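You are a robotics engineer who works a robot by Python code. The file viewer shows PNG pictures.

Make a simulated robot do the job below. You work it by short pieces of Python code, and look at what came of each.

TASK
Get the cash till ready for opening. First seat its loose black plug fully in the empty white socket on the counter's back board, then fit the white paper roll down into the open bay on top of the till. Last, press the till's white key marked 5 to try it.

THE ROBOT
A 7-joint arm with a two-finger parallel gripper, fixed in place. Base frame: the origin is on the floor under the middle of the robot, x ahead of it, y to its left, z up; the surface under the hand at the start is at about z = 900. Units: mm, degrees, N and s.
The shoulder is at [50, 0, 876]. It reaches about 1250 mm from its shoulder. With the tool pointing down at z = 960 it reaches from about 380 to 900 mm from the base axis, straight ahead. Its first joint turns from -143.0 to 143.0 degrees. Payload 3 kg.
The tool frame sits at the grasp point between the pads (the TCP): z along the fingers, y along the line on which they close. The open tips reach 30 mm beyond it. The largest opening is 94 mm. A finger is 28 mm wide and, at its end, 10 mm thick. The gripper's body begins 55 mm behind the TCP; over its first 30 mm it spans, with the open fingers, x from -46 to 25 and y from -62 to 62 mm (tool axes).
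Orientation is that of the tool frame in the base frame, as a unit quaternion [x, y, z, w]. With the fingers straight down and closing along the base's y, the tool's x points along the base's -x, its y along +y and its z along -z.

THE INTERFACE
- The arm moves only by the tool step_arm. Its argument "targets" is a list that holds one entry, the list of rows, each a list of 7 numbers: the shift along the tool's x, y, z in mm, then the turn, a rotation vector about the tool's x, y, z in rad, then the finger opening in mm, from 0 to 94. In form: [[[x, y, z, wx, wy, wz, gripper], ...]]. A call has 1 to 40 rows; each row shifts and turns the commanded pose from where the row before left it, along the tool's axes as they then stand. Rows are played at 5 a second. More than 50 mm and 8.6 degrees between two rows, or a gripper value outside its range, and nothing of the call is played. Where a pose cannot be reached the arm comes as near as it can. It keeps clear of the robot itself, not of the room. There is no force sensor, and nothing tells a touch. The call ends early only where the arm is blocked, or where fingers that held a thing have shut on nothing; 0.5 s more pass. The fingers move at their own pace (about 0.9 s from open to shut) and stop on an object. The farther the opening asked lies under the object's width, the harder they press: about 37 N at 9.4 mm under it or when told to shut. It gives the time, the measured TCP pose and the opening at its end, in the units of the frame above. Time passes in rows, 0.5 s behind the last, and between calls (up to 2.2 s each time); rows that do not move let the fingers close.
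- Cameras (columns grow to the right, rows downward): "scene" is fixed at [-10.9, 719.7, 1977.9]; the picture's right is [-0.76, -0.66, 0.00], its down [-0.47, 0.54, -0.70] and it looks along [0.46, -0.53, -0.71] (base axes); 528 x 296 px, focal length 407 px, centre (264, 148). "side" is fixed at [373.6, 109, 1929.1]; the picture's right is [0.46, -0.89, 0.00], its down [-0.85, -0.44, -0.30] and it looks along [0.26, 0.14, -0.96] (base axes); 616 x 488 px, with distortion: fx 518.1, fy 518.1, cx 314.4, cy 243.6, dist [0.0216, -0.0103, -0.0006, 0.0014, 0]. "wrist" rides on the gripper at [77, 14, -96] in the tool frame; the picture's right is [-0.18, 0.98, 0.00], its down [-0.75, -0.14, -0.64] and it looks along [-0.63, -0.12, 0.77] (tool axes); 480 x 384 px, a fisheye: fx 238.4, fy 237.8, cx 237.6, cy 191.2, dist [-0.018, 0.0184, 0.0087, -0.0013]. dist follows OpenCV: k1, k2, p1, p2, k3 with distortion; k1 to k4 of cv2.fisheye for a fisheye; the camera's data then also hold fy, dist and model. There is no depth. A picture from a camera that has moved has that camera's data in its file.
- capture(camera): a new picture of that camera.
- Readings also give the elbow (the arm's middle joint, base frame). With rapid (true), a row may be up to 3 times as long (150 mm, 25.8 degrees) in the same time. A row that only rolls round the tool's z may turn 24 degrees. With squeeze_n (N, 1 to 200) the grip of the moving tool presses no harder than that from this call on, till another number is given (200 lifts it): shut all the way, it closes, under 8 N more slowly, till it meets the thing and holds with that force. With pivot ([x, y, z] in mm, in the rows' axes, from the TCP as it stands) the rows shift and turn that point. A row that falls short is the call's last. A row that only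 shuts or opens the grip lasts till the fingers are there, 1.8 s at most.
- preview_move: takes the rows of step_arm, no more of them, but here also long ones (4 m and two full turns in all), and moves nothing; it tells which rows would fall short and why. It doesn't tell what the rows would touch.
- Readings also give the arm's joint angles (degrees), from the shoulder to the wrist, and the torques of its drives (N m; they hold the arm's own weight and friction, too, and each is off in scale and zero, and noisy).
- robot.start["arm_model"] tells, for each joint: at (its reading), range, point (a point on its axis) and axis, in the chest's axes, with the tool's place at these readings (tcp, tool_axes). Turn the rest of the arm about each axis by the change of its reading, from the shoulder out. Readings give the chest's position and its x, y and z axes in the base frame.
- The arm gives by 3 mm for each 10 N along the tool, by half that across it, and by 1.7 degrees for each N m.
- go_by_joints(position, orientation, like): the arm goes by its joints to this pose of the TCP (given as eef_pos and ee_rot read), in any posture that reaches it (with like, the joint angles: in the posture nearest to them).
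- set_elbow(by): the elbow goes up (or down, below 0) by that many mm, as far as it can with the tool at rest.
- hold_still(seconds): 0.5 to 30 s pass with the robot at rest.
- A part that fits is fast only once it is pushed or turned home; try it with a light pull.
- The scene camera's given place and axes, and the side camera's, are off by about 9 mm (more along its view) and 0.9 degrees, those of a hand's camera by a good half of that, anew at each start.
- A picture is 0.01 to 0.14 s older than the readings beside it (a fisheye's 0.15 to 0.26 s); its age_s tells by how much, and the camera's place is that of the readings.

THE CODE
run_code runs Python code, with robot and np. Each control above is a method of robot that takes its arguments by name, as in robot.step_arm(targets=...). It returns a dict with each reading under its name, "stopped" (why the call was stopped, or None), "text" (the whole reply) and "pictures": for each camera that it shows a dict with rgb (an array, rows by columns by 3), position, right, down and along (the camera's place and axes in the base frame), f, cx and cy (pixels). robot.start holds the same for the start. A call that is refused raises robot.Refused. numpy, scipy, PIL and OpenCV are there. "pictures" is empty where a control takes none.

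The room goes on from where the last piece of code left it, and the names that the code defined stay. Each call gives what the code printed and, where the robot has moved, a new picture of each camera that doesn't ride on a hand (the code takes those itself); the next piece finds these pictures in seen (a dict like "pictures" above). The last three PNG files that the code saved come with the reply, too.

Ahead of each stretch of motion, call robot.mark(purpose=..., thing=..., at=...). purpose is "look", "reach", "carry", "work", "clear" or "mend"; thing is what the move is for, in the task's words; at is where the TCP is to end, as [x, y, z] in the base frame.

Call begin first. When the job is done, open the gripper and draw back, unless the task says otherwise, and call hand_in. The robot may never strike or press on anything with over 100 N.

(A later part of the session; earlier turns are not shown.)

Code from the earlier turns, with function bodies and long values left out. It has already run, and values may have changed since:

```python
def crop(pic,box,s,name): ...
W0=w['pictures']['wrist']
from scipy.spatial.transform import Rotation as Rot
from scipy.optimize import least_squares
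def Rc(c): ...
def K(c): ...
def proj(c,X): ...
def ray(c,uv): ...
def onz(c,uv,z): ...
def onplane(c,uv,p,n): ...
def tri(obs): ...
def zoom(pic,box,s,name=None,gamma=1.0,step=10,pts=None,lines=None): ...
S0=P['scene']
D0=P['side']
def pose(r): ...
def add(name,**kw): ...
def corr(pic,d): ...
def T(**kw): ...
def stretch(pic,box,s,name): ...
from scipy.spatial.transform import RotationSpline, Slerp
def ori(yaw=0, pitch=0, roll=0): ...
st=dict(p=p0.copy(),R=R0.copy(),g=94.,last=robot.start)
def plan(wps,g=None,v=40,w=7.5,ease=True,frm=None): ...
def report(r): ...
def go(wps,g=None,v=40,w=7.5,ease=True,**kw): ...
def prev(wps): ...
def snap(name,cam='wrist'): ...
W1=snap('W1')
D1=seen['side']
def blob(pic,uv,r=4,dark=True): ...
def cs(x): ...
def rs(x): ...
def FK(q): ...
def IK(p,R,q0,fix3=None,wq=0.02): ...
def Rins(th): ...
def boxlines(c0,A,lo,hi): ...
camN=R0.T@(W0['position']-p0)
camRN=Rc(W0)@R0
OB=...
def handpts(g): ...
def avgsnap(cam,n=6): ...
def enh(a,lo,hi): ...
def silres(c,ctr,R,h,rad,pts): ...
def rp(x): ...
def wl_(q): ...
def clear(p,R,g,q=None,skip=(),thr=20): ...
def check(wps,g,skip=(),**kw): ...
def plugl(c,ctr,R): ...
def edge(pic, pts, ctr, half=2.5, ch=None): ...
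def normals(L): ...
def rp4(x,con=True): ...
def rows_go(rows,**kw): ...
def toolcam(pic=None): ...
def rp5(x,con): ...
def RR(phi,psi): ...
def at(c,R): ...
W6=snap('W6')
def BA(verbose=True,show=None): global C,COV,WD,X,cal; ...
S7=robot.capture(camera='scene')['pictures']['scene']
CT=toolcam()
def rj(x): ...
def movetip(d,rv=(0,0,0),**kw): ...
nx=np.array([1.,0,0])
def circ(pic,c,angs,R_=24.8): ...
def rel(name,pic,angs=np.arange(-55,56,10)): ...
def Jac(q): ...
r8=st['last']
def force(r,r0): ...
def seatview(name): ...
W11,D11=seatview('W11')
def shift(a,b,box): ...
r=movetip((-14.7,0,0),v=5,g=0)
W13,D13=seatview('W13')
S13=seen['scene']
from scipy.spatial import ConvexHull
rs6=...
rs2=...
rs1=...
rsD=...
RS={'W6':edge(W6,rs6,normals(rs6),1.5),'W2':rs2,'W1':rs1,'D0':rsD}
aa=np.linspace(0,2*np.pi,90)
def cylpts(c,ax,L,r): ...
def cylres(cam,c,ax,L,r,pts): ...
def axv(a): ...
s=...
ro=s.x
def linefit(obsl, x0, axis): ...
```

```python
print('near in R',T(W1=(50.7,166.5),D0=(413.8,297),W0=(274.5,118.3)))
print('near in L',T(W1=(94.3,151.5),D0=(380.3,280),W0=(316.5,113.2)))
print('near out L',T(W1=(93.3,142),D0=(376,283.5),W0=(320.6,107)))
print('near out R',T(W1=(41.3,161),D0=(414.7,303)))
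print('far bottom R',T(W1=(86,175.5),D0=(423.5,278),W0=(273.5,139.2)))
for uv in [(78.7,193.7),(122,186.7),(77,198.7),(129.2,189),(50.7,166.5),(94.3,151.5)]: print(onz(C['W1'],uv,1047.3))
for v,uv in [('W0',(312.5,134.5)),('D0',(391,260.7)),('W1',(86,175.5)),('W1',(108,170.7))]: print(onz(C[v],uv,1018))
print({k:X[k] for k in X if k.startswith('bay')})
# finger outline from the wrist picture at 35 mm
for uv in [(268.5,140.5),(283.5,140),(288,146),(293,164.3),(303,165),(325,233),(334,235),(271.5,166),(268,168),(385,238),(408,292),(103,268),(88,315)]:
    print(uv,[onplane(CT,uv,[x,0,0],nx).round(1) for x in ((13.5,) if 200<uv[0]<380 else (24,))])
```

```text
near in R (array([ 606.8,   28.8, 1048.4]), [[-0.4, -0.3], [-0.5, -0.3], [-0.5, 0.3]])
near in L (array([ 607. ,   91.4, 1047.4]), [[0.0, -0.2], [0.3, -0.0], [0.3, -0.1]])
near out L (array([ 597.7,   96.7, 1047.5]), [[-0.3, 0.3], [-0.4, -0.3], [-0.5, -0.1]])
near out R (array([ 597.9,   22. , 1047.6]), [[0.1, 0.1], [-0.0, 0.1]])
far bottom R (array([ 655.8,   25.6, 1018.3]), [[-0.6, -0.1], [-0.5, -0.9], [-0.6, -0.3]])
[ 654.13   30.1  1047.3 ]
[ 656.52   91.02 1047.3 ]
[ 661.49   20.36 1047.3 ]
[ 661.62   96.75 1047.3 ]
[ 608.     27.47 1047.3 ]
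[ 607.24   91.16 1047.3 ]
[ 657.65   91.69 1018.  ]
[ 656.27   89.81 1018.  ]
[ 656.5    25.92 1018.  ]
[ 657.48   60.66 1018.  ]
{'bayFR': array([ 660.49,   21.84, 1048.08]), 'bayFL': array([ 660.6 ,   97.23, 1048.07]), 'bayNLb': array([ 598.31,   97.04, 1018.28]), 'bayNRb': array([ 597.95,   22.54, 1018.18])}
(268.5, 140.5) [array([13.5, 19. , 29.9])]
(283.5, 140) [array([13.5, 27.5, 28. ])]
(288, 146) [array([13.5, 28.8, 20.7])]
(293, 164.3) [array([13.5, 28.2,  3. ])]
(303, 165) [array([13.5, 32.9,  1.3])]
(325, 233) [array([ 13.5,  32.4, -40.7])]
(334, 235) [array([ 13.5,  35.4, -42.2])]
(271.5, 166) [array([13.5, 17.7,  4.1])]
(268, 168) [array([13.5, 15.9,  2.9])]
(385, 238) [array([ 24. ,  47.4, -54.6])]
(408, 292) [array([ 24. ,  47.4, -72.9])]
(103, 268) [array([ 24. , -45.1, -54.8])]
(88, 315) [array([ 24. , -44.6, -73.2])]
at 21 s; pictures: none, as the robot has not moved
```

```python
OB.update(board=((812,-600,880),(835,700,1038)),plate=((806.5,196,937.5),(816,281.5,1021)),gum=((584,429,899),(729,600,1273)),flange=((595,403,899),(724,430,906)),plug=((781,221,945),(806,257,999)),counter=((380,-600,800),(840,700,899)),roll=((731,252,899),(794,303,941.5)))
def bl(c0,A,lo,hi,n=20):
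    return np.concatenate([np.linspace(l[0],l[-1],n) for l in boxlines(c0,A,lo,hi)])
Z3=np.zeros(3)
def handpts(g):
    return {'cam':bl(camN,camRN,(-12,-12,-25),(12,12,0),6),
    'body':np.r_[bl(Z3,np.eye(3),(-25,-47,-110),(25,47,-55)),bl(Z3,np.eye(3),(-46,-30,-100),(-25,30,-55))],
    'fing':np.concatenate([np.r_[bl(Z3,np.diag([1,s,1]),(-13.5,g/2,2),(13.5,g/2+10.3,30)),bl(Z3,np.diag([1,s,1]),(-14,g/2-1.5,-42),(14,g/2+15,2)),bl(Z3,np.diag([1,s,1]),(-15,g/2,-55),(15,g/2+17,-42))] for s in(1,-1)])}
def clear(p,R,g,q=None,skip=(),thr=20):
    d={k:p+v@R.T for k,v in handpts(g).items()}
    if q is not None:
        J=FK(q)[2];an=np.linspace(0,6.28,20);pts=[]
        for i,hw,rr,L in ((7,62,52,82),(8,60,50,82),(9,56,46,69),(10,54,44,82),(11,50,40,82),(12,44,35,20)):
            for t in np.linspace(0,L,4)[:3]:
                for y in(-hw,0,hw): pts.append(J[i][0]+np.c_[rr*np.cos(an),y+0*an,t+rr*np.sin(an)]@J[i+1][1].T)
        pts.append(J[13][0]+bl(Z3,np.eye(3),(-32,-42,-40),(32,42,-5),8)@J[13][1].T)
        d['arm']=np.concatenate(pts)
    out={}
    for k,v in d.items():
        for n,(lo,hi) in OB.items():
            if n in skip: continue
            e=np.maximum(np.array(lo)-v,v-np.array(hi));s=np.linalg.norm(np.clip(e,0,None),axis=1)+np.minimum(e.max(1),0)
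            if s.min()<thr: out[k+'-'+n]=round(float(s.min()),1)
    return out
def Rroll(t): return ori(ro[3]-90,t)
for t in (12,16,20,24):
    R=Rroll(t)
    for back in (0,25):
        p=ro[:3]-(39+back)*R[:,2];print(t,back,p,clear(p,R,63,None,('roll',)))
        for j3 in (-25,-10,5):
            q,e=IK(p,R,np.array([-20,12,j3,20,0,15,100.]),j3);print('     ',q.round(0),{k:v for k,v in clear(p,R,63,q,('roll',),40).items() if k[:3]=='arm'})
```

```text
12 0 [761.05 285.63 958.  ] {'body-board': 2.6, 'body-plate': -1.9, 'fing-board': 2.1, 'fing-plate': -2.6, 'fing-plug': 16.5}
      [ 13.  23. -25.   1.   6.  35. 117.] {}
      [-12.  20. -10.   9.  -1.  30. 111.] {}
      [-34.  19.   5.   9. -17.  29. 108.] {}
12 25 [760.29 290.77 982.45] {'body-board': 4.7, 'fing-board': 2.9, 'fing-plate': 1.8, 'fing-plug': 19.1}
      [ 13.  24. -25.  -1.   4.  38. 118.] {}
      [-12.  20. -10.   8.  -1.  31. 110.] {'arm-gum': 39.2}
      [-34.  19.   5.   8. -17.  31. 107.] {'arm-gum': 38.2}
16 0 [760.66 288.24 957.34] {'body-board': 3.5, 'body-plate': 4.8, 'fing-board': 2.9, 'fing-plate': -0.5, 'fing-plug': 17.7}
      [ 11.  24. -25.  -0.   1.  37. 118.] {'arm-gum': 28.3}
      [-13.  20. -10.   8.  -5.  31. 112.] {'arm-gum': 25.2}
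      [-35.  20.   5.   9. -20.  30. 109.] {'arm-gum': 23.4}
16 25 [759.66 295.06 981.37] {'body-board': 5.5, 'fing-board': 3.9, 'fing-plate': 2.4}
      [ 11.  24. -25.  -2.  -1.  39. 118.] {'arm-gum': 22.2}
      [-14.  20. -10.   7.  -5.  32. 112.] {'arm-gum': 18.9}
      [-36.  20.   5.   8. -20.  31. 109.] {'arm-gum': 17.3}
20 0 [760.29 290.81 956.5 ] {'cam-gum': 19.9, 'body-board': 4.5, 'body-plate': 11.5, 'fing-board': 3.7, 'fing-plate': 1.8, 'fing-plug': 18.8}
      [  9.  25. -25.  -1.  -6.  38. 118.] {'arm-gum': 11.7}
      [-15.  21. -10.   7.  -9.  32. 114.] {'arm-gum': 6.7}
      [-37.  20.   5.   8. -24.  31. 110.] {'arm-gum': 3.9}
20 25 [759.04 299.26 979.99] {'cam-gum': 17.5, 'body-board': 6.2, 'fing-board': 4.9, 'fing-plate': 3.0}
      [  9.  24. -25.  -2.  -5.  39. 118.] {'arm-gum': 5.5}
      [-15.  21. -10.   6.  -9.  33. 113.] {'arm-gum': -0.7}
      [-38.  21.   5.   7. -24.  32. 109.] {'arm-gum': -3.9}
24 0 [759.92 293.3  955.48] {'cam-gum': 17.8, 'body-board': 5.5, 'body-plate': 14.5, 'fing-board': 4.1, 'fing-plate': 1.9, 'fing-plug': 19.8}
      [  7.  25. -25.  -1. -10.  39. 118.] {'arm-gum': -3.3}
      [-17.  21. -10.   7. -13.  33. 115.] {'arm-gum': -11.8}
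      [-38.  21.   5.   7. -27.  32. 111.] {'arm-gum': -14.9}
24 25 [758.44 303.36 978.32] {'cam-gum': 15.3, 'body-board': 7.0, 'fing-board': 5.6, 'fing-plate': 4.8}
      [  7.  24. -25.  -1.  -8.  39. 118.] {'arm-gum': -9.8}
      [-17.  21. -10.   5. -13.  34. 114.] {'arm-gum': -20.7}
      [-39.  21.   5.   6. -27.  33. 110.] {'arm-gum': -24.4}
at 21 s; pictures: none, as the robot has not moved
```

```python
Rr_=Rot.from_rotvec(np.radians(-1.5)*axv(ro[3]+90)).as_matrix()@Rroll(14)
rollT=np.array([-5,0,30+ro[5]-12.])
pr_=ro[:3]-Rr_@rollT;print(Rr_.T,pr_,clear(pr_,Rr_,63,None,('roll',)))
prer=pr_-24*Rr_[:,2]+[-5,0,0];print(clear(prer,Rr_,63))
sl=Slerp([0,1],Rot.from_matrix([st['R'],Rr_]))
wpsr=[((730,240,984),st['R']),((715,248,1005),sl(.25).as_matrix()),((718,266,1015),sl(.6).as_matrix()),((738,290,1002),sl(.9).as_matrix()),(prer,Rr_)]
rows,path=plan(wpsr,63,v=25,w=8.2);print(len(rows),robot.preview_move(targets=[rows])['text'])
q=np.array(st['last']['joint angles']);qs={j:q.copy() for j in(-20,-8,5,18)}
for i,(p,R) in enumerate(path):
    q,e=IK(p,R,q);o={}
    for j in qs:
        qs[j],e=IK(p,R,qs[j],j);c=[v for k,v in clear(p,R,63,qs[j],(),60).items() if k[:3]=='arm'];o[j]=min(c,default=60)
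    print(i,p.round(0),q.round(0),clear(p,R,63,q),o)
```

```text
[[-0.13  0.96 -0.24]
 [ 0.99  0.15  0.03]
 [ 0.06 -0.24 -0.97]] [759.19 291.66 956.69] {'body-board': 6.3, 'body-plate': 6.0, 'fing-board': 4.8, 'fing-plate': 2.7}
{'cam-gum': 12.1, 'body-board': 13.0, 'fing-board': 11.3, 'fing-plate': 9.0, 'fing-roll': 7.9}
21 every row is in reach
0 [755. 240. 981.] [-37.  12.  30.  32.  -3. -29. 136.] {'fing-plug': 12.6, 'arm-till': 12.8} {-20: 60, -8: 60, 5: 50.7, 18: 35.6}
1 [735. 240. 983.] [-36.  12.  29.  34.  -3. -30. 136.] {'arm-till': 13.0} {-20: 60, -8: 60, 5: 53.0, 18: 36.3}
2 [726. 240. 986.] [-34.  11.  28.  34.  -1. -29. 133.] {'arm-till': 16.5} {-20: 60, -8: 60, 5: 47.2, 18: 34.4}
3 [721. 242. 991.] [-32.  10.  26.  34.   2. -27. 129.] {} {-20: 60, -8: 56.7, 5: 40.6, 18: 33.8}
4 [718. 244. 997.] [-31.   9.  24.  34.   7. -24. 125.] {} {-20: 60, -8: 40.7, 5: 39.6, 18: 39.3}
5 [ 716.  246. 1002.] [-30.   9.  21.  33.  12. -20. 122.] {} {-20: 60, -8: 40.8, 5: 41.1, 18: 45.9}
6 [ 715.  248. 1005.] [-29.   8.  18.  33.  17. -17. 119.] {} {-20: 60, -8: 48.9, 5: 48.4, 18: 53.8}
7 [ 715.  251. 1008.] [-28.   8.  14.  32.  22. -13. 118.] {} {-20: 60, -8: 56.6, 5: 58.9, 18: 60}
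8 [ 715.  253. 1010.] [-27.   8.   9.  31.  26.  -9. 117.] {} {-20: 60, -8: 60, 5: 60, 18: 60}
9 [ 716.  256. 1012.] [-24.   8.   4.  29.  29.  -5. 117.] {} {-20: 60, -8: 60, 5: 60, 18: 60}
10 [ 716.  259. 1013.] [-22.   8.  -1.  28.  30.  -1. 118.] {} {-20: 60, -8: 60, 5: 60, 18: 60}
11 [ 717.  262. 1015.] [-19.   9.  -5.  27.  30.   3. 118.] {'fing-plug': 18.5} {-20: 60, -8: 60, 5: 60, 18: 60}
12 [ 718.  266. 1015.] [-16.   9.  -8.  25.  28.   7. 119.] {'fing-plug': 16.3} {-20: 60, -8: 60, 5: 60, 18: 60}
13 [ 719.  269. 1015.] [-13.  10. -10.  23.  26.  10. 119.] {'fing-plug': 13.8} {-20: 60, -8: 60, 5: 60, 18: 60}
14 [ 722.  274. 1013.] [-11.  10. -12.  21.  24.  13. 119.] {'fing-plug': 11.5} {-20: 60, -8: 60, 5: 60, 18: 60}
15 [ 726.  278. 1011.] [ -9.  11. -14.  19.  21.  17. 118.] {'fing-plug': 9.2} {-20: 60, -8: 60, 5: 60, 18: 60}
16 [ 730.  283. 1008.] [ -6.  13. -15.  16.  18.  20. 118.] {'fing-plug': 9.0} {-20: 60, -8: 60, 5: 60, 18: 60}
17 [ 735.  288. 1004.] [ -5.  14. -16.  14.  15.  23. 117.] {'fing-plug': 14.0} {-20: 60, -8: 60, 5: 60, 18: 60}
18 [741. 292. 998.] [ -3.  16. -17.  11.  11.  27. 116.] {'cam-gum': 18.4, 'fing-plate': 18.5, 'fing-plug': 19.3} {-20: 49.0, -8: 48.6, 5: 48.8, 18: 49.1}
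19 [749. 296. 987.] [ -2.  18. -17.   8.   7.  30. 115.] {'cam-gum': 12.3, 'fing-board': 15.8, 'fing-plate': 11.6, 'fing-roll': 15.5} {-20: 32.9, -8: 32.1, 5: 32.0, 18: 32.2}
20 [753. 297. 980.] [ -2.  20. -18.   6.   4.  32. 114.] {'cam-gum': 12.1, 'body-board': 13.0, 'fing-board': 11.3, 'fing-plate': 9.0, 'fing-roll': 7.9} {-20: 24.4, -8: 23.8, 5: 23.4, 18: 22.8}
at 21 s; pictures: scene, side
```

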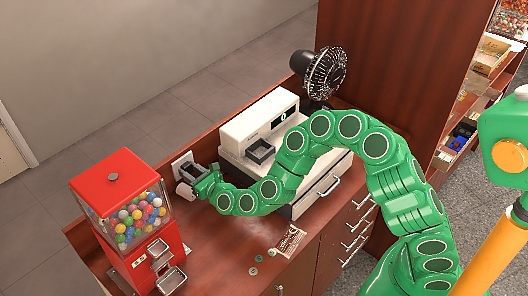

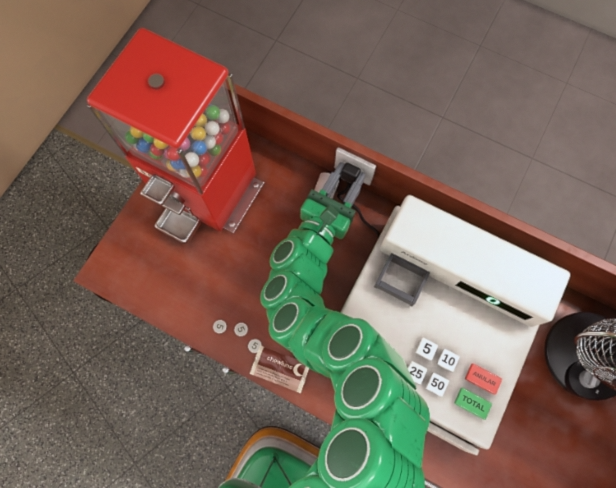

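```python
wpsr=[((730,240,984),st['R']),((713,248,1005),sl(.25).as_matrix()),((713,268,1015),sl(.6).as_matrix()),((733,290,1003),sl(.9).as_matrix()),(prer,Rr_)]
m=check(wpsr,63,v=25,w=7.5);assert min(m.values())>6
rows,path=plan(wpsr,63,v=25,w=7.5)
robot.mark(purpose='clear',thing='black plug',at=path[1][0].tolist())
r=rows_go([[0,0,0,0,0,0,63]]+rows[:2])
assert r['stopped'] is None
robot.mark(purpose='reach',thing='white paper roll',at=pr_.tolist())
r=rows_go(rows[2:])
W14=snap('W14');crop(W14,(0,0,480,384),2,'a.png')
zoom(W14,(160,100,340,260),6,'b.png',.8,lines=[proj(C['W14'],l) for l in cylpts(ro[:3],axv(ro[3]),ro[4],ro[5])])
```

```text
23 {'fing-plug': 12.6, 'arm-till': 12.8, 'cam-gum': 11.3, 'fing-board': 11.3, 'fing-plate': 9.0, 'fing-roll': 7.9, 'body-board': 13.0} [ -1.  20. -18.   6.   4.  32. 114.] every row is in reach
t 22.6 stop None pos [736.9 239.2 982.7] err [ 1.69 -0.8  -0.23] rot err [-0.11 -0.3  -0.16] open 63.1
 q [-35.7, 12.1, 29.6, 33.6, -3.8, -30.5, 135.5] tq [-0.24, -22.2, -4.4, 0.53, -1.47, -0.42, -0.07]
t 27.3 stop None pos [753.4 297.7 981.1] err [0.66 0.39 1.13] rot err [-0.04  0.01  0.16] open 63.1
 q [0.9, 19.8, -19.2, 5.4, 5.2, 32.6, 114.8] tq [0.3, -27.12, 7.27, -4.43, -0.45, 0.31, -0.01]
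at 27 s; pictures: scene, side, a.png, b.png
```

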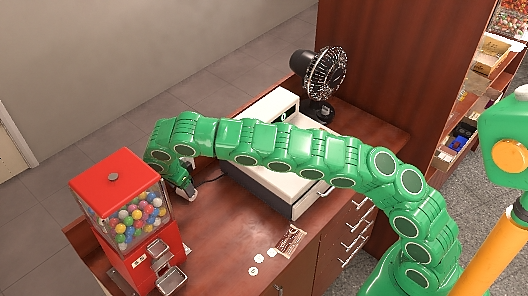

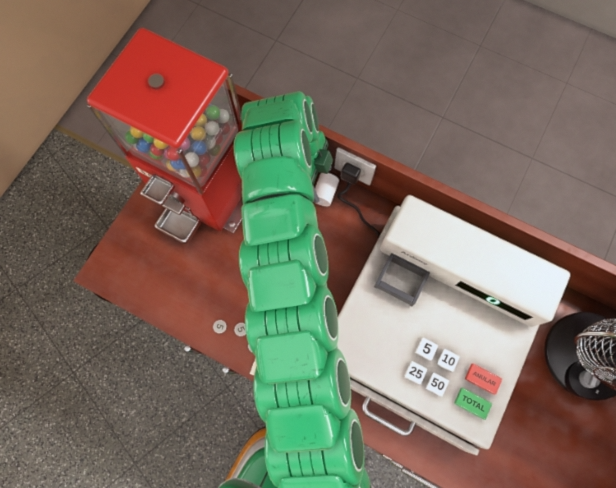

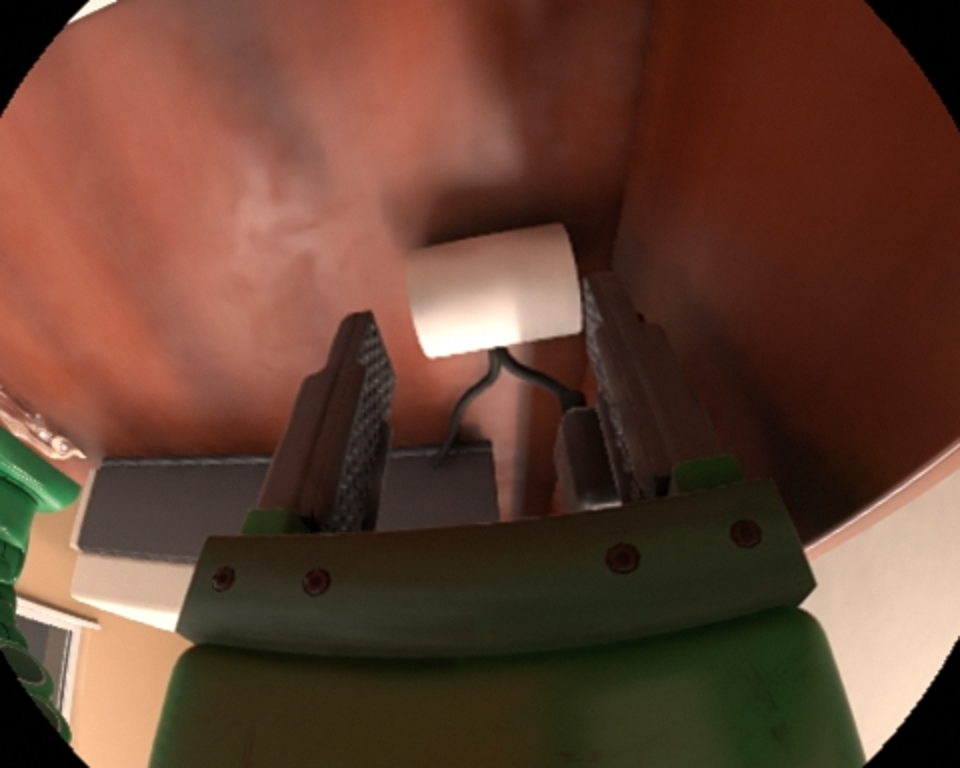

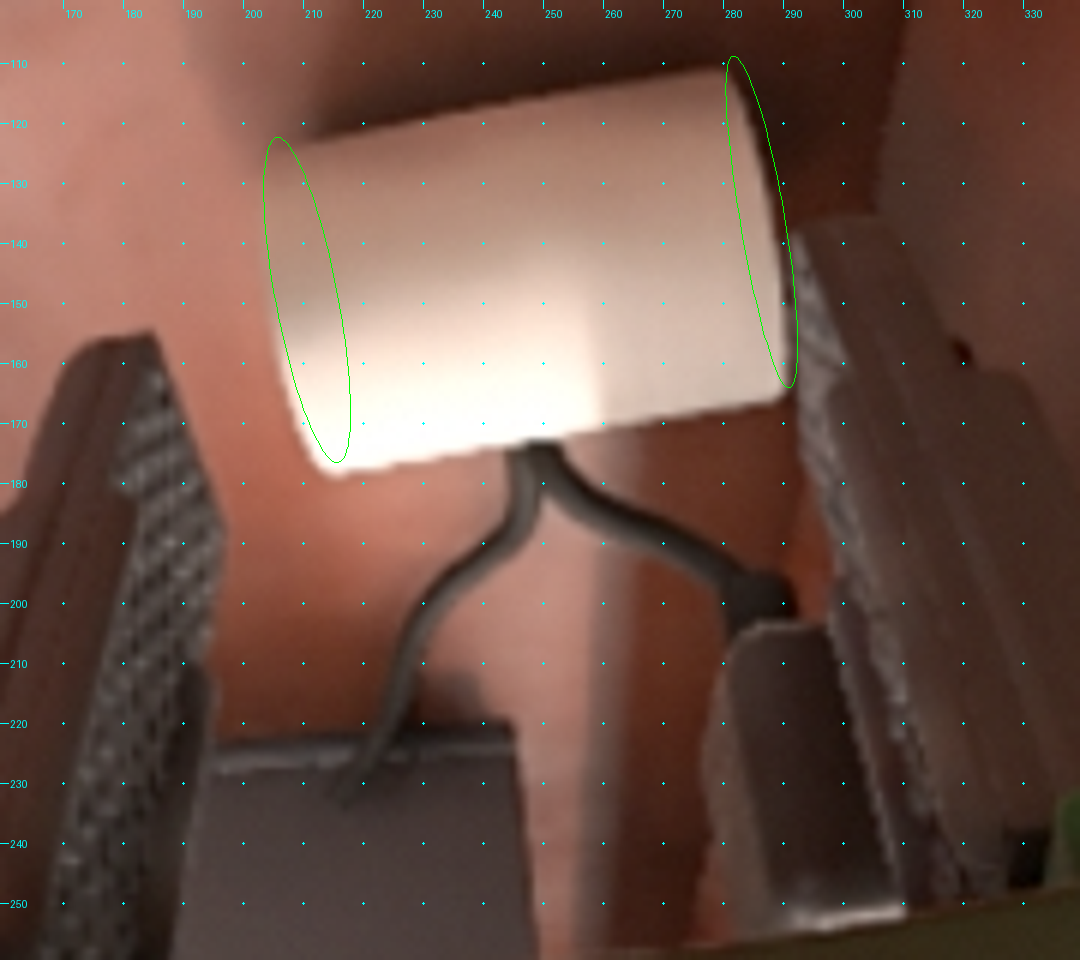

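```python
l14=[(215,121.8),(235,117.8),(258,113.7),(277,111),(284,117),(287.5,130),(290,145),(290.7,159),(285,166.7),(268,169.8),(235,175.3),(218,178.3),(209.5,171),(206.3,160),(204.3,149)]
n14=[(0.2,1)]*4+[(1,-.3),(1,-.2),(1,-.1),(1,0)]+[(.15,1)]*4+[(1,-.3),(1,-.2),(1,-.15)]
e14=edge(W14,l14,n14,1.5)
axT=st['R'].T@axv(ro[3]);c_pred=st['R'].T@(ro[:3]-st['p'])
s=least_squares(lambda x:np.r_[cylres(CT,x,axT,ro[4],ro[5],e14)/.4,(x-c_pred)/1.0],c_pred,diff_step=1e-4);print(s.cost,s.x,c_pred)
cT=s.x;d=cT-rollT;d[1]-=0.6;print(d)
w1=st['p']+st['R']@[0,d[1],8];w2=st['p']+st['R']@d
print(clear(w1,st['R'],63,None,('roll',)),clear(w2,st['R'],63,None,('roll',)))
robot.mark(purpose='reach',thing='white paper roll',at=w2.tolist())
r14=st['last']
r=go([(w1,st['R']),(w2,st['R'])],v=9);print(force(r,r14))
W15=snap('W15');crop(W15,(0,0,480,384),2,'a.png')
zoom(W15,(160,100,340,260),6,'b.png',.8,lines=[proj(CT,l) for l in cylpts(cT-d,axT,ro[4],ro[5])])
```

```text
8.85046586013088 [-7.55  4.08 66.39] [-5.67  4.95 63.53]
[-2.55  3.48 27.17]
{'cam-gum': 16.2, 'body-board': 8.8, 'body-plate': 16.0, 'fing-board': 7.3, 'fing-plate': 4.9} {'body-board': 7.3, 'body-plate': 3.7, 'fing-board': 5.8, 'fing-plate': 0.4, 'fing-plug': 19.7}
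t 28.7 stop None pos [756.5 288.3 955.7] err [-1.67 -0.66  1.38] rot err [ 0.12 -0.    0.  ] open 62.8
 q [1.3, 19.8, -19.3, 6.5, 5.2, 31.1, 114.4] tq [0.02, -31.74, 7.54, -7.72, -0.57, -0.97, -0.07]
[1.17 0.84 1.51]
at 29 s; pictures: scene, side, a.png, b.png
```

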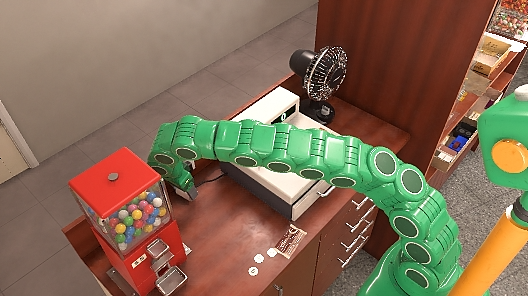

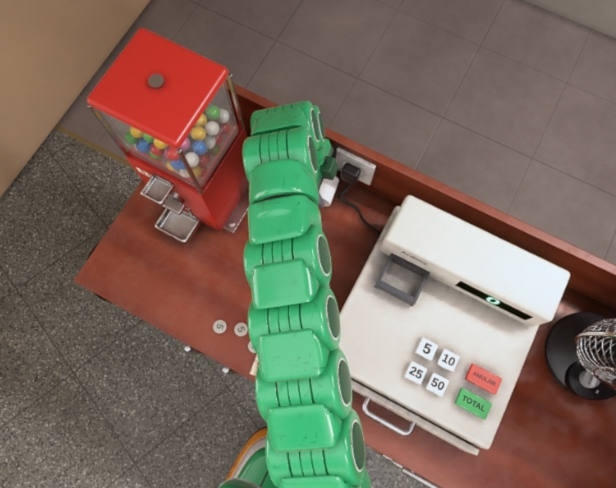

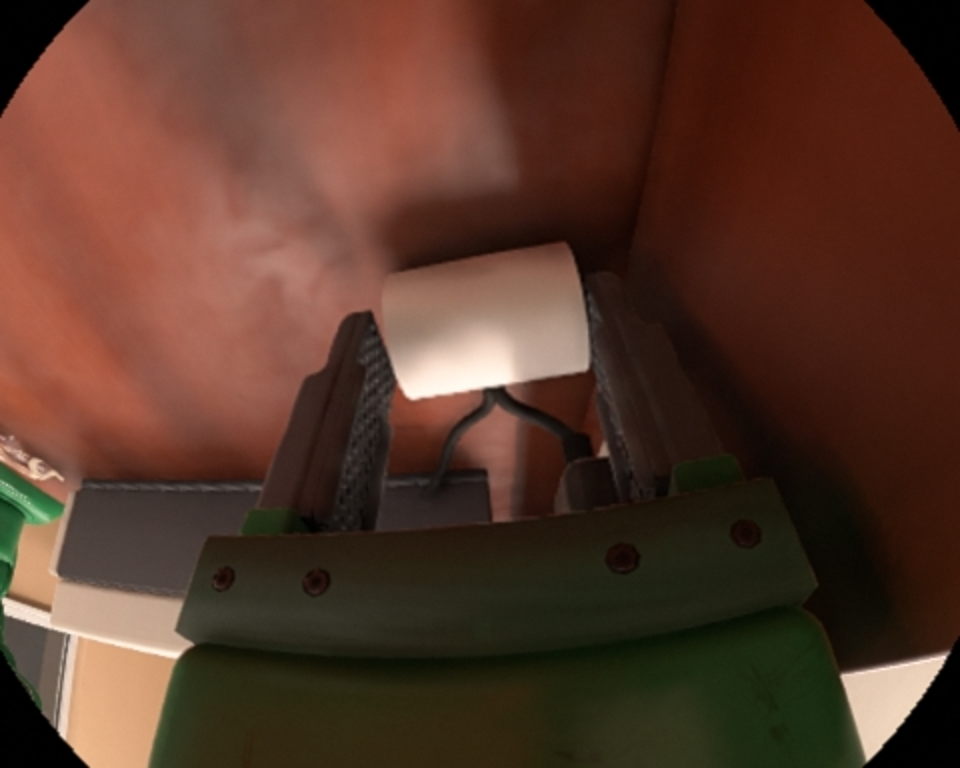

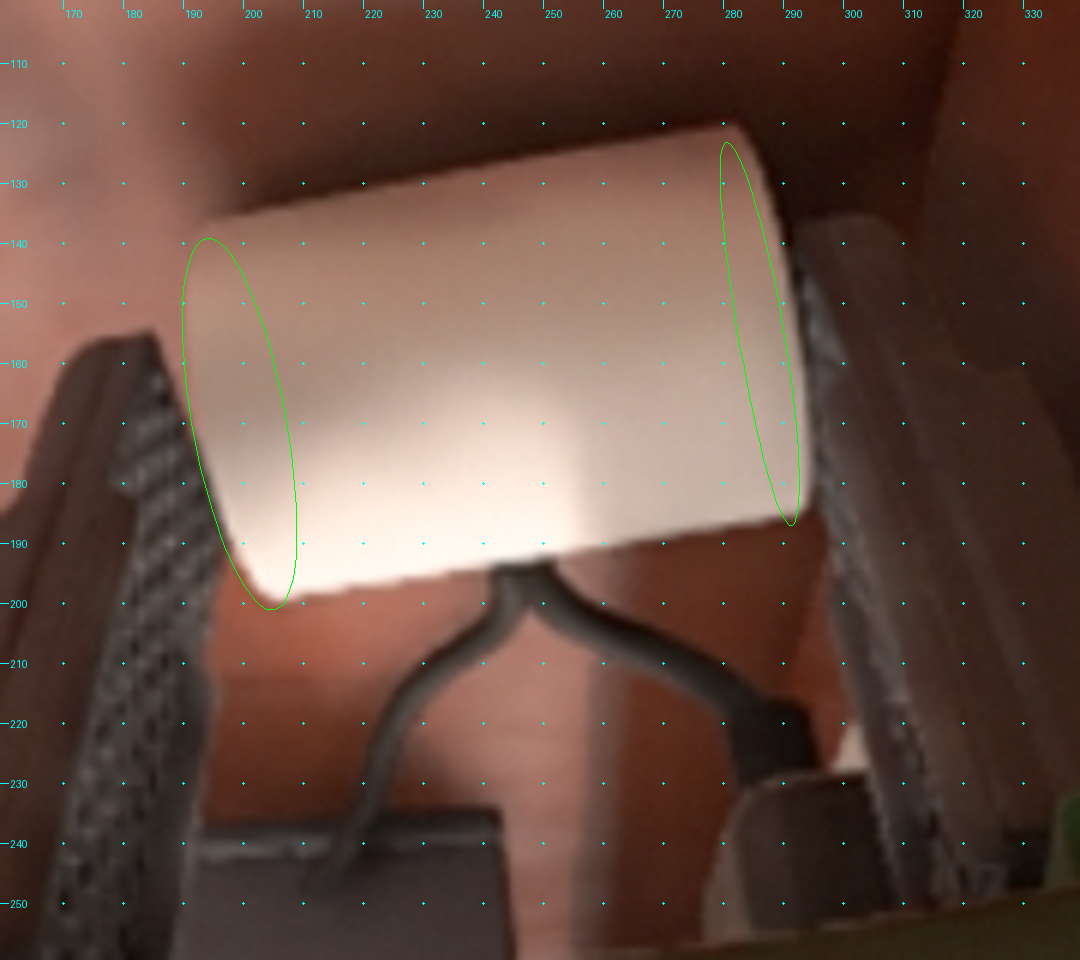

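```python
def fitroll(pic,c0,ax0,free=False):
    A,B=[proj(CT,l) for l in cylpts(c0,ax0,ro[4],ro[5])]
    allp=np.concatenate([proj(CT,l) for t in np.linspace(0.05,1,8) for l in cylpts(c0,ax0,ro[4]*t,ro[5])]);H=allp[ConvexHull(allp).vertices];H=np.r_[H,H[:1]]
    sL=np.r_[0,np.cumsum(np.linalg.norm(np.diff(H,axis=0),axis=1))];t=np.linspace(0,sL[-1],50,endpoint=False);L=np.c_[np.interp(t,sL,H[:,0]),np.interp(t,sL,H[:,1])]
    e=edge(pic,L,normals(L),4);e=edge(pic,e,normals(L),1.5)
    def axx(x): a=ax0+[x[3],0,x[4]];return a/np.linalg.norm(a)
    s=least_squares(lambda x:np.r_[cylres(CT,x[:3],axx(x),ro[4],ro[5],e)/.4,x[3:]/.03],np.r_[c0,.001,.001],loss='soft_l1');return s.x[:3],axx(s.x),s.cost,e
c15,a15,co,e=fitroll(W15,np.array([-3.3,1.7,39.5]),axT);print(c15,a15,co)
r=rows_go([[0,0.8,0,0,0,0,0],[0,0,0,0,0,0,0]],squeeze_n=28)
W16=snap('W16');c16,a16,co,e=fitroll(W16,c15-[0,1,0],np.array([0,1.,0]));print(c16,a16,co)
zoom(W16,(160,100,340,260),6,'b.png',.8,lines=[proj(CT,l) for l in cylpts(c16,a16,ro[4],ro[5])],pts=e)
```

```text
[-2.74  1.8  38.33] [0.02 1.   0.02] 18.572967362831864
t 29.8 stop None pos [758.6 290.  955.9] err [-0.36  0.92  1.56] rot err [ 0.12 -0.    0.  ] open 56.8
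 q [1.2, 20.0, -19.2, 6.3, 4.9, 31.3, 114.5] tq [0.18, -24.37, 6.09, -2.11, -0.44, 0.59, -0.06]
[-3.19  0.04 39.38] [0.01 1.   0.03] 8.95400108254328
at 30 s; pictures: scene, side, b.png
```

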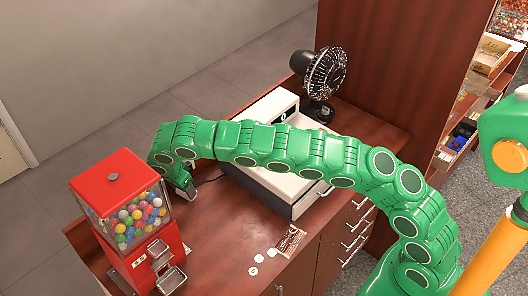

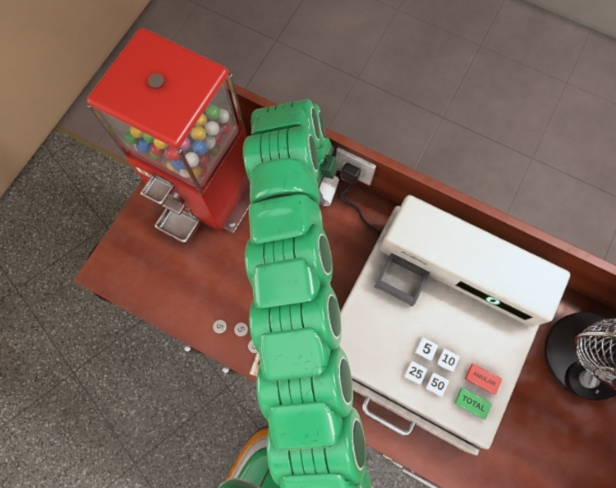

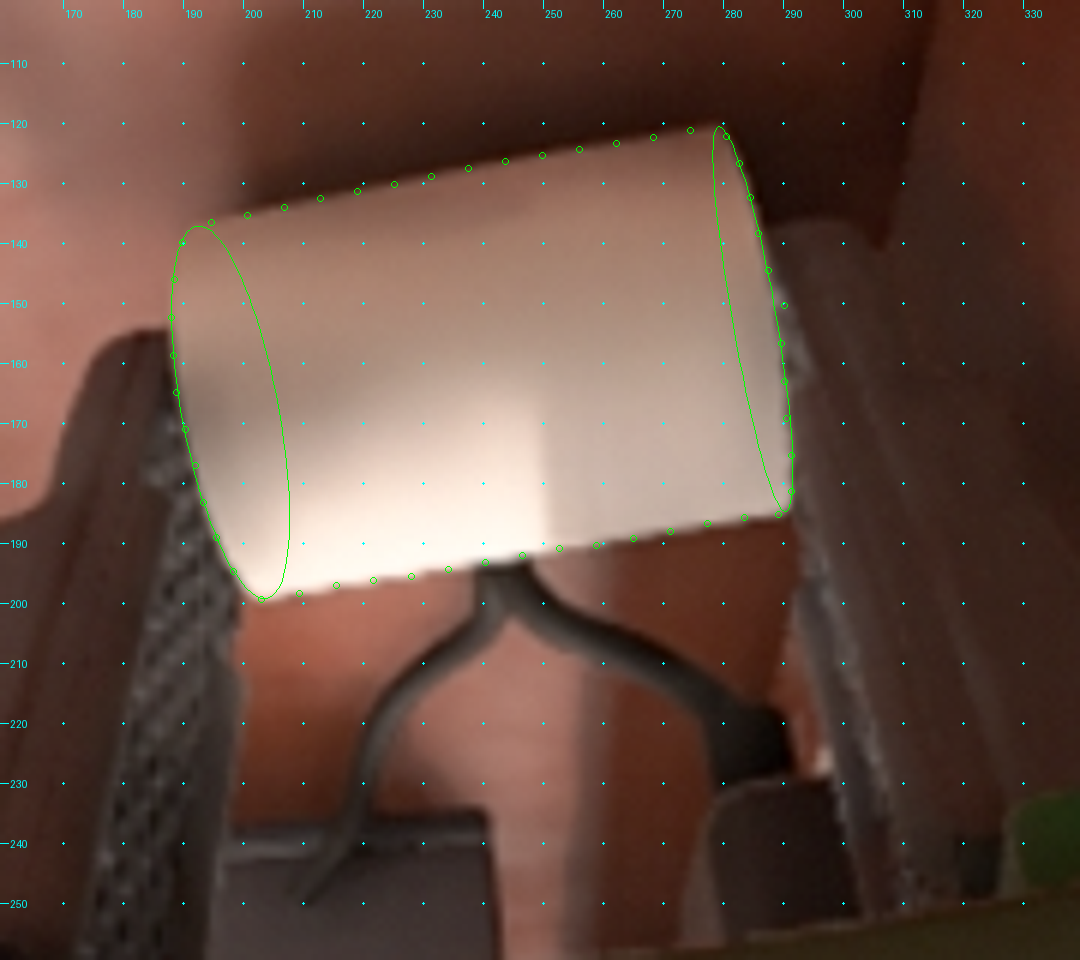

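```python
_hp=handpts;HELD=True
def handpts(g):
    d=_hp(g)
    if HELD: d['held']=np.concatenate([l for t in (1,.5,0.01) for l in cylpts(c16,a16,ro[4]*t,ro[5])])
    return d
del OB['roll']
off=c16.copy();BC=np.array([631.5,59.5,1018.2+ro[5]])
wpc=[at((753,283,946),ori(-81,10)),at((722,275,995),ori(-68,3)),at((665,218,1068),ori(-30,0)),at((630,135,1097),ori(-4,0)),at((629,72,1094),ori(0,0)),at(BC+[0,0,39],ori(0,0))]
m=check(wpc,57,v=35,w=7.5)
assert min(v for k,v in m.items())>2.5
robot.mark(purpose='carry',thing='white paper roll',at=at(BC,ori())[0].tolist())
r=go(wpc,g=0,v=35,w=7.5)
W17=snap('W17');crop(W17,(0,0,480,384),2,'a.png')
c17,a17,co,e=fitroll(W17,c16,a16);print(c17,a17,co)
bayL=boxlines(Z3,np.eye(3),(607,27.5,1018.2),(656,91.7,1047.8))+boxlines(Z3,np.eye(3),(598,22.2,1018.2),(661,97,1047.8))
zoom(W17,(150,70,330,230),6,'b.png',.8,lines=[proj(CT,l) for l in cylpts(c16,a16,ro[4],ro[5])]+[proj(C['W17'],l) for l in bayL])
zoom(W17,(150,70,330,230),6,'c.png',1)
```

```text
17 {'cam-gum': 17.7, 'body-board': 8.4, 'body-plate': 8.9, 'fing-board': 10.7, 'fing-plate': 6.0, 'fing-plug': 19.8, 'held-plate': 16.4, 'held-counter': 10.1, 'held-plug': 10.0, 'held-tower': 7.0, 'fing-tower': 18.2, 'held-bay': 8.5} [ 0.  7. -5. 19.  9. 27.  2.] every row is in reach
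t 33.7 stop None pos [ 628.5   59.5 1119.1] err [0.19 0.04 1.3 ] rot err [-0.11 -0.11 -0.11] open 56.8
 q [3.8, 7.2, -7.8, 19.2, 14.4, 27.1, -0.2] tq [0.9, -21.91, 4.73, -4.69, -0.19, 0.14, -0.15]
[-3.12  0.15 39.26] [0.01 1.   0.02] 7.105397004380324
at 34 s; pictures: scene, side, a.png, b.png, c.png
```

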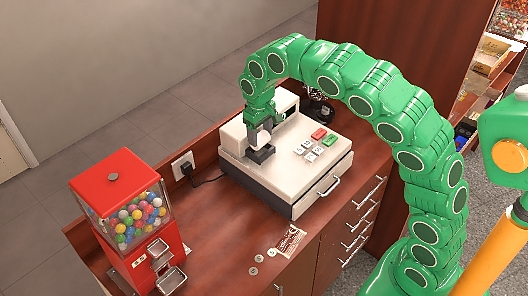

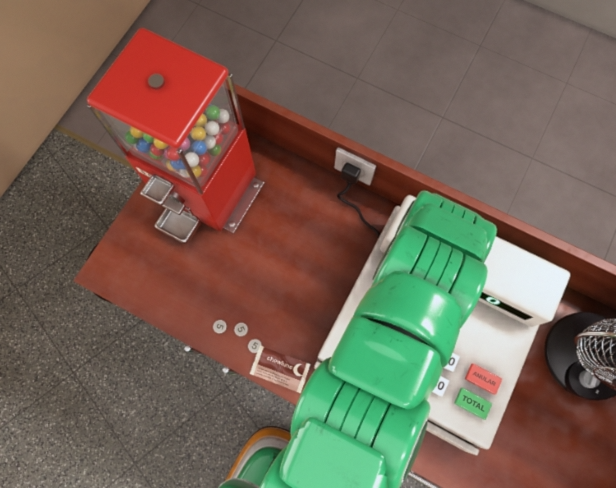

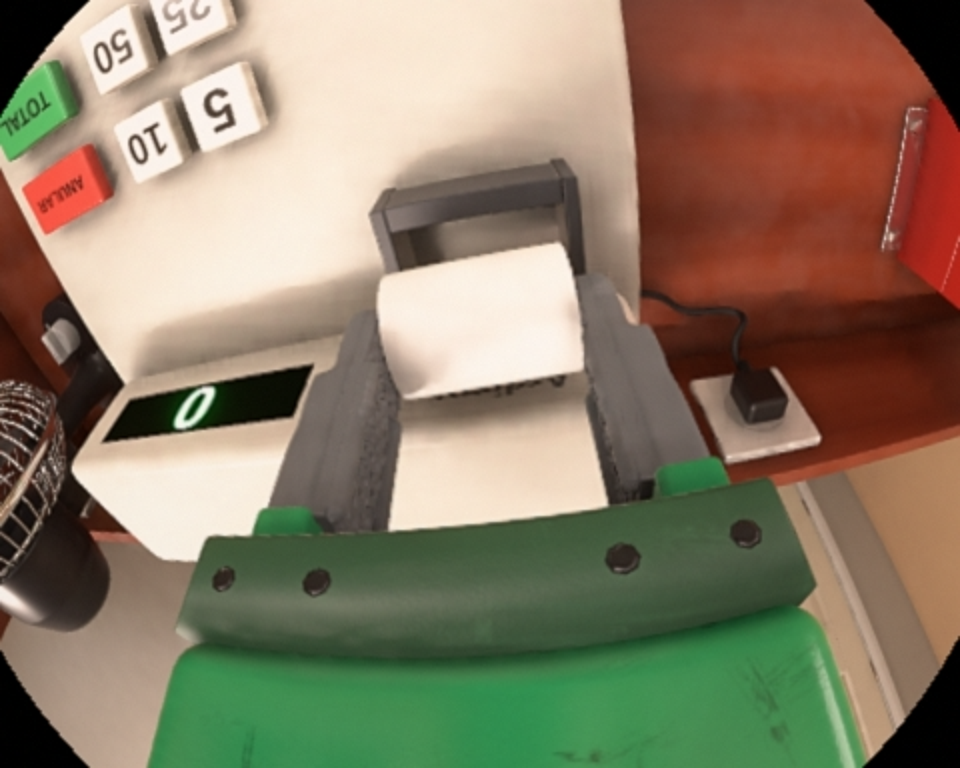

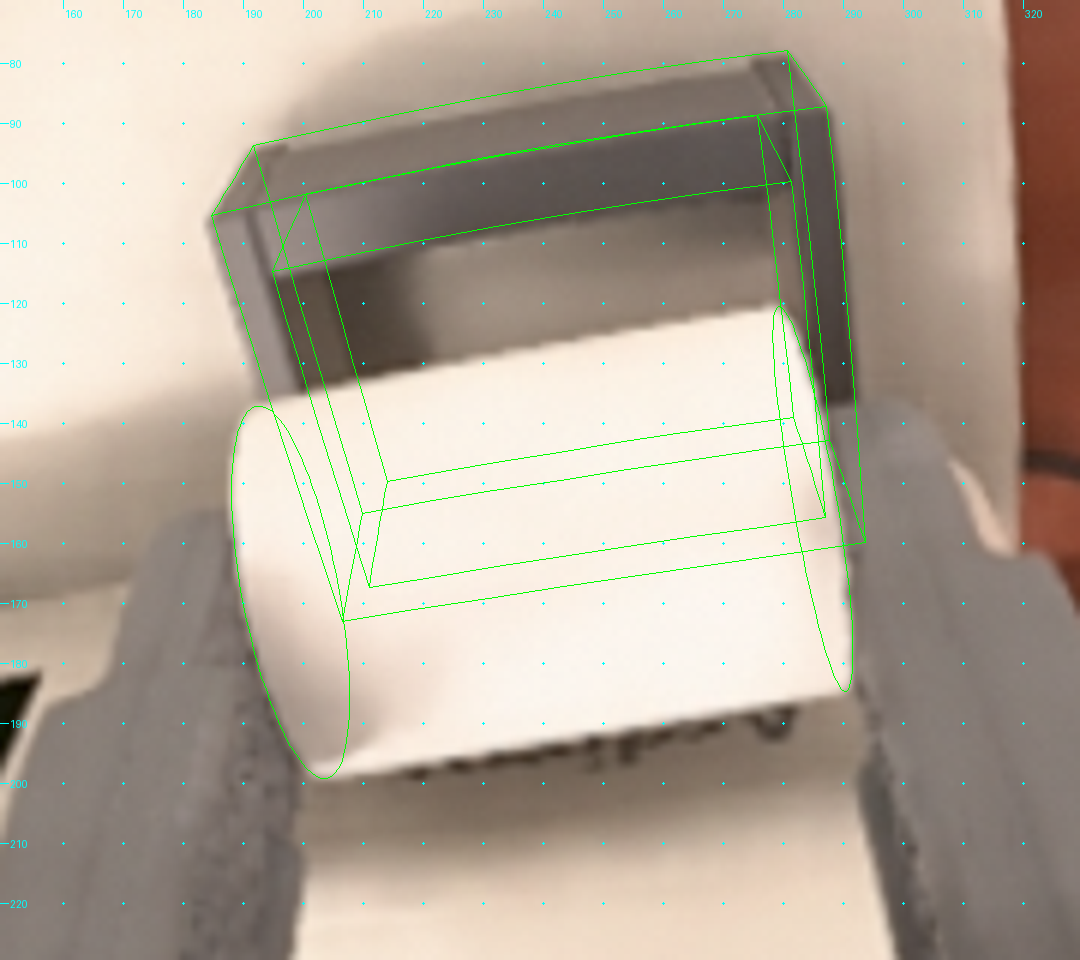

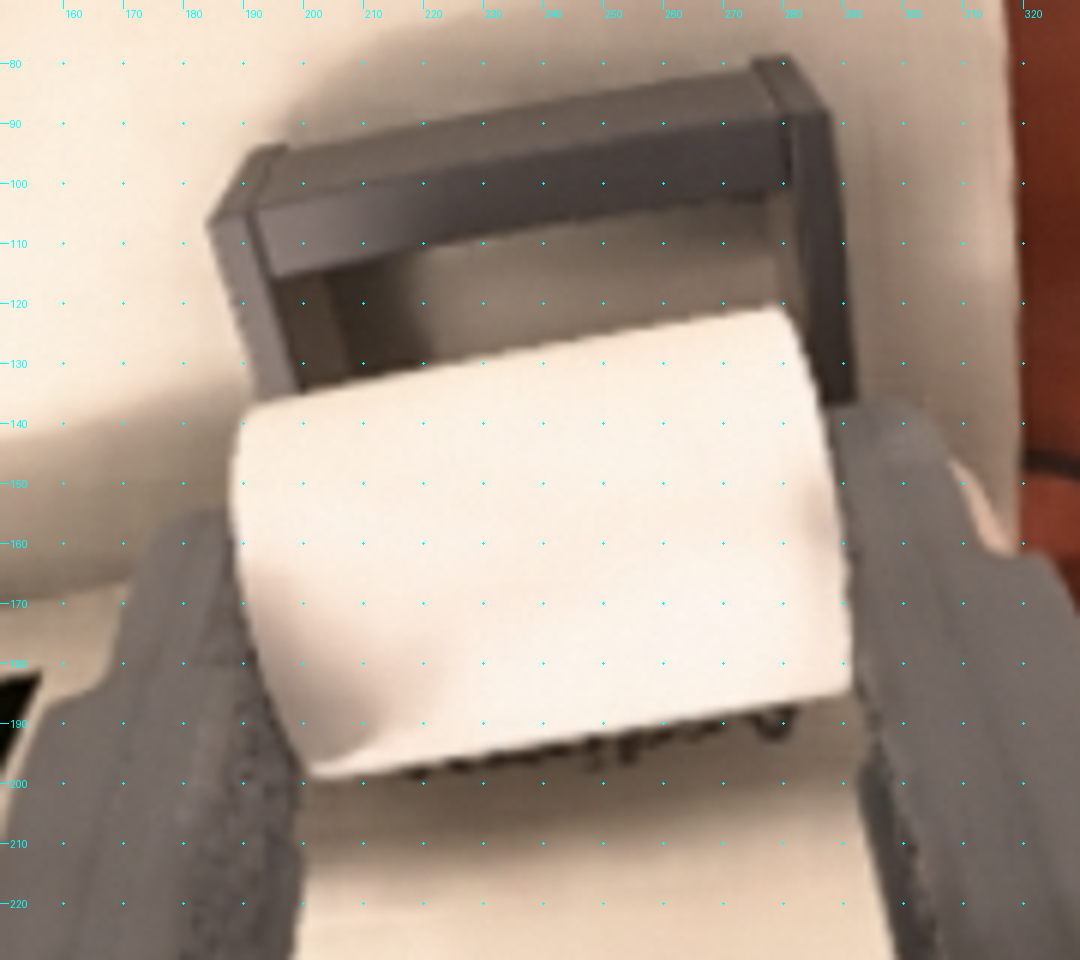

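```python
r17=st['last']
r=rows_go([[-.5,0,6,0,0,0,0],[0,0,10,0,0,0,0],[0,0,10,0,0,0,0],[0,0,8,0,0,0,0],[0,0,5,0,0,0,0],[0,0,2.5,0,0,0,0]]);print(force(r,r17))
W18=snap('W18');p,R=pose(r);print(p+R@c16-BC)
S18=dict(S7,rgb=avgsnap('scene',3).astype(np.uint8))
zoom(W18,(150,70,330,230),6,'b.png',1,lines=[proj(CT,l) for l in cylpts(c16,a16,ro[4],ro[5])])
zoom(S18,(235,120,290,172),18,'c.png',1)
```

```text
t 35.2 stop None pos [ 630.4   58.9 1080.1] err [ 1.59 -0.56  3.8 ] rot err [ 0.    0.11 -0.11] open 56.8
 q [2.9, 7.6, -7.7, 20.6, 14.7, 24.9, -0.8] tq [0.04, -9.02, 2.09, -1.08, 0.13, -3.21, 0.04]
[ 5.59  1.71 -8.17]
[ 2.01 -0.57  1.29]
at 35 s; pictures: scene, side, b.png, c.png
```

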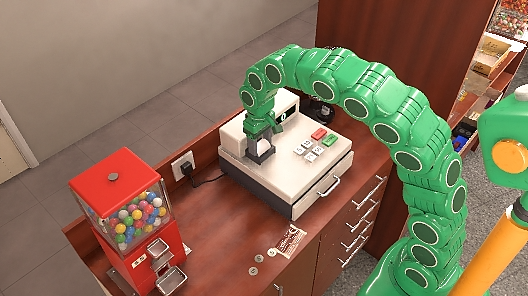

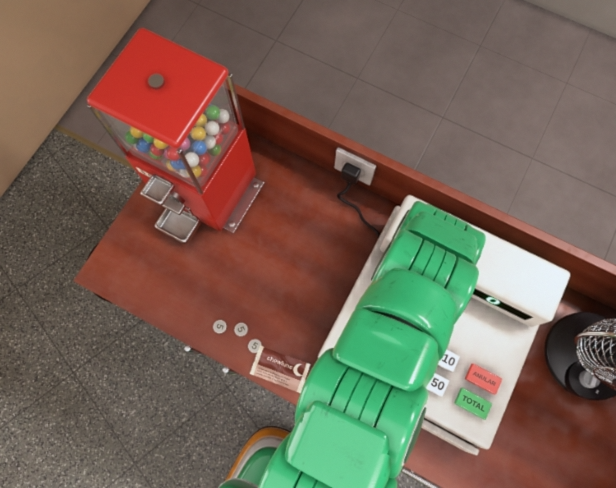

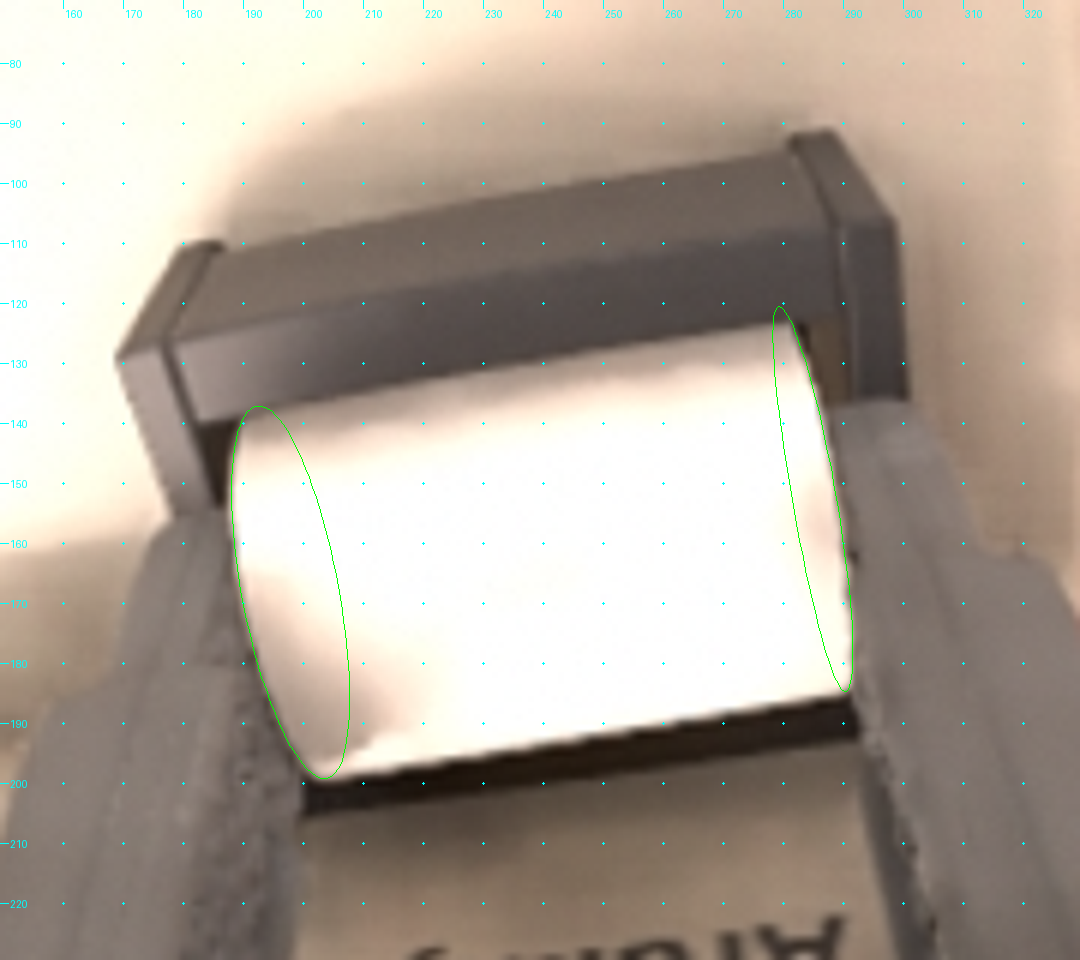

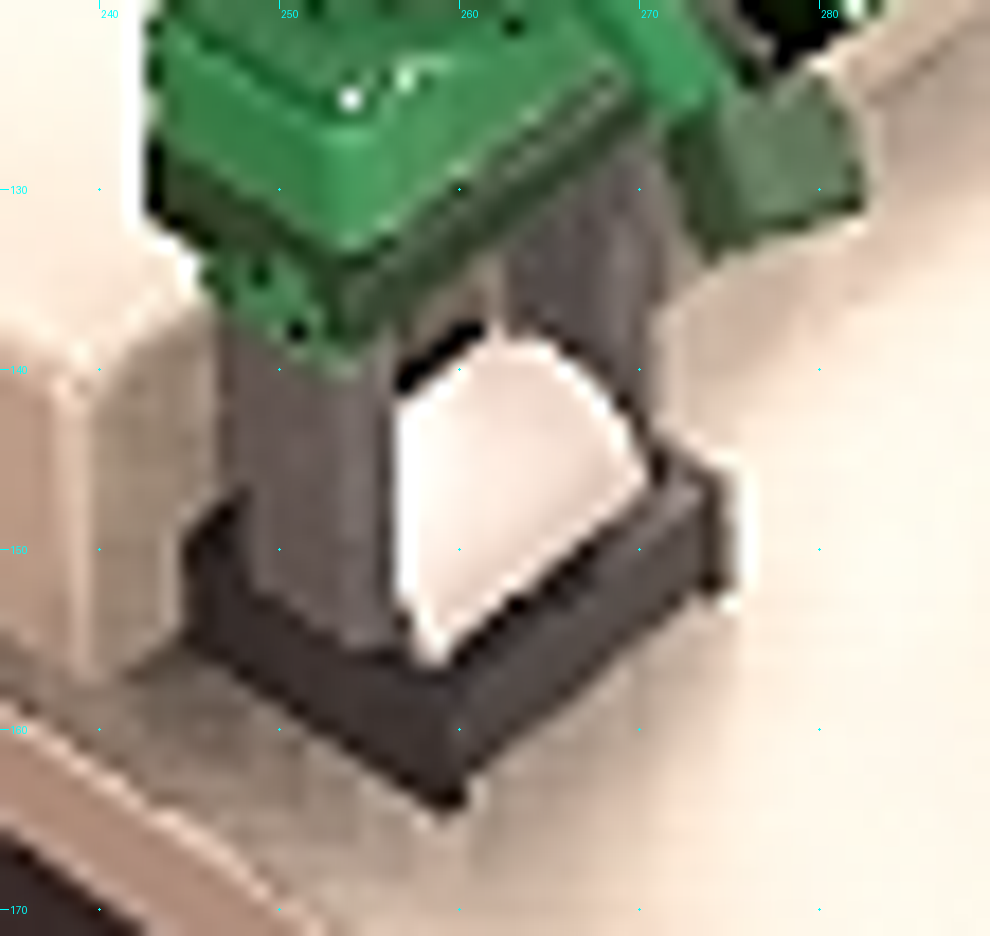

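```python
bp={'NRb':((598,22.4,1018.2),(191.5,94),(179.5,110.5)),'NRt':((597.9,22.2,1047.6),(183.7,106.3),(168.7,129)),'NLb':((598.2,97,1018.2),(281,78.5),(288,91)),'NLt':((597.9,96.9,1047.6),(287.7,87.7),(298.5,105.7)),'iR':((607,28.5,1047.6),(195,115.7),(182.3,140.3)),'iL':((607,91,1047.6),(280.5,101.2),(290,122))}
for k,v in bp.items(): print(k,T(W17=v[1],W18=v[2]))
p18,R18=pose(st['last'])
def fpn(x):
    c=dict(C['W18']);c['position']=c['position']+x
    r=[(proj(c,v[0])[0]-v[2]) for v in bp.values()]
    r.append([(onz(c,uv,1047.8)[0]-660.8) for uv in[(200,205.7),(250,198),(293,192)]]);return np.concatenate(r)
s=least_squares(fpn,[.1,.1,.1]);print(s.x,s.fun,np.sqrt(np.diag(np.linalg.inv(s.jac.T@s.jac)))*.5);print('roll-seat',p18+s.x+R18@c16-BC,'tips z',(p18+s.x)[2]-30)
zoom(W17,(40,10,150,105),9,'a.png',1.5)
```

```text
NRb (array([ 594.8,   25.2, 1031.2]), [[-0.0, -0.0], [0.0, 0.0]])
NRt (array([ 596.4,   23.4, 1054.7]), [[0.1, 0.1], [-0.1, -0.1]])
NLb (array([ 599.5,   97.1, 1015.5]), [[-0.5, 0.3], [0.6, -0.4]])
NLt (array([ 598.1,   96.7, 1049.5]), [[-0.5, 0.3], [0.6, -0.3]])
iR (array([ 604.8,   29.5, 1055.9]), [[-0.2, -0.1], [0.2, 0.1]])
iL (array([ 607.1,   90.6, 1050.7]), [[-0.1, 0.0], [0.1, -0.0]])
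[-0.25  0.82 -2.04] [ 0.03  0.05 -0.16 -0.48  0.46  0.3  -0.38 -0.04  0.77 -0.7  -0.85 -0.39 -0.07 -0.88 -0.77] [0.21 0.13 0.37]
roll-seat [ 1.76  0.24 -0.75] tips z 1048.0575004407476
at 35 s; pictures: a.png
```

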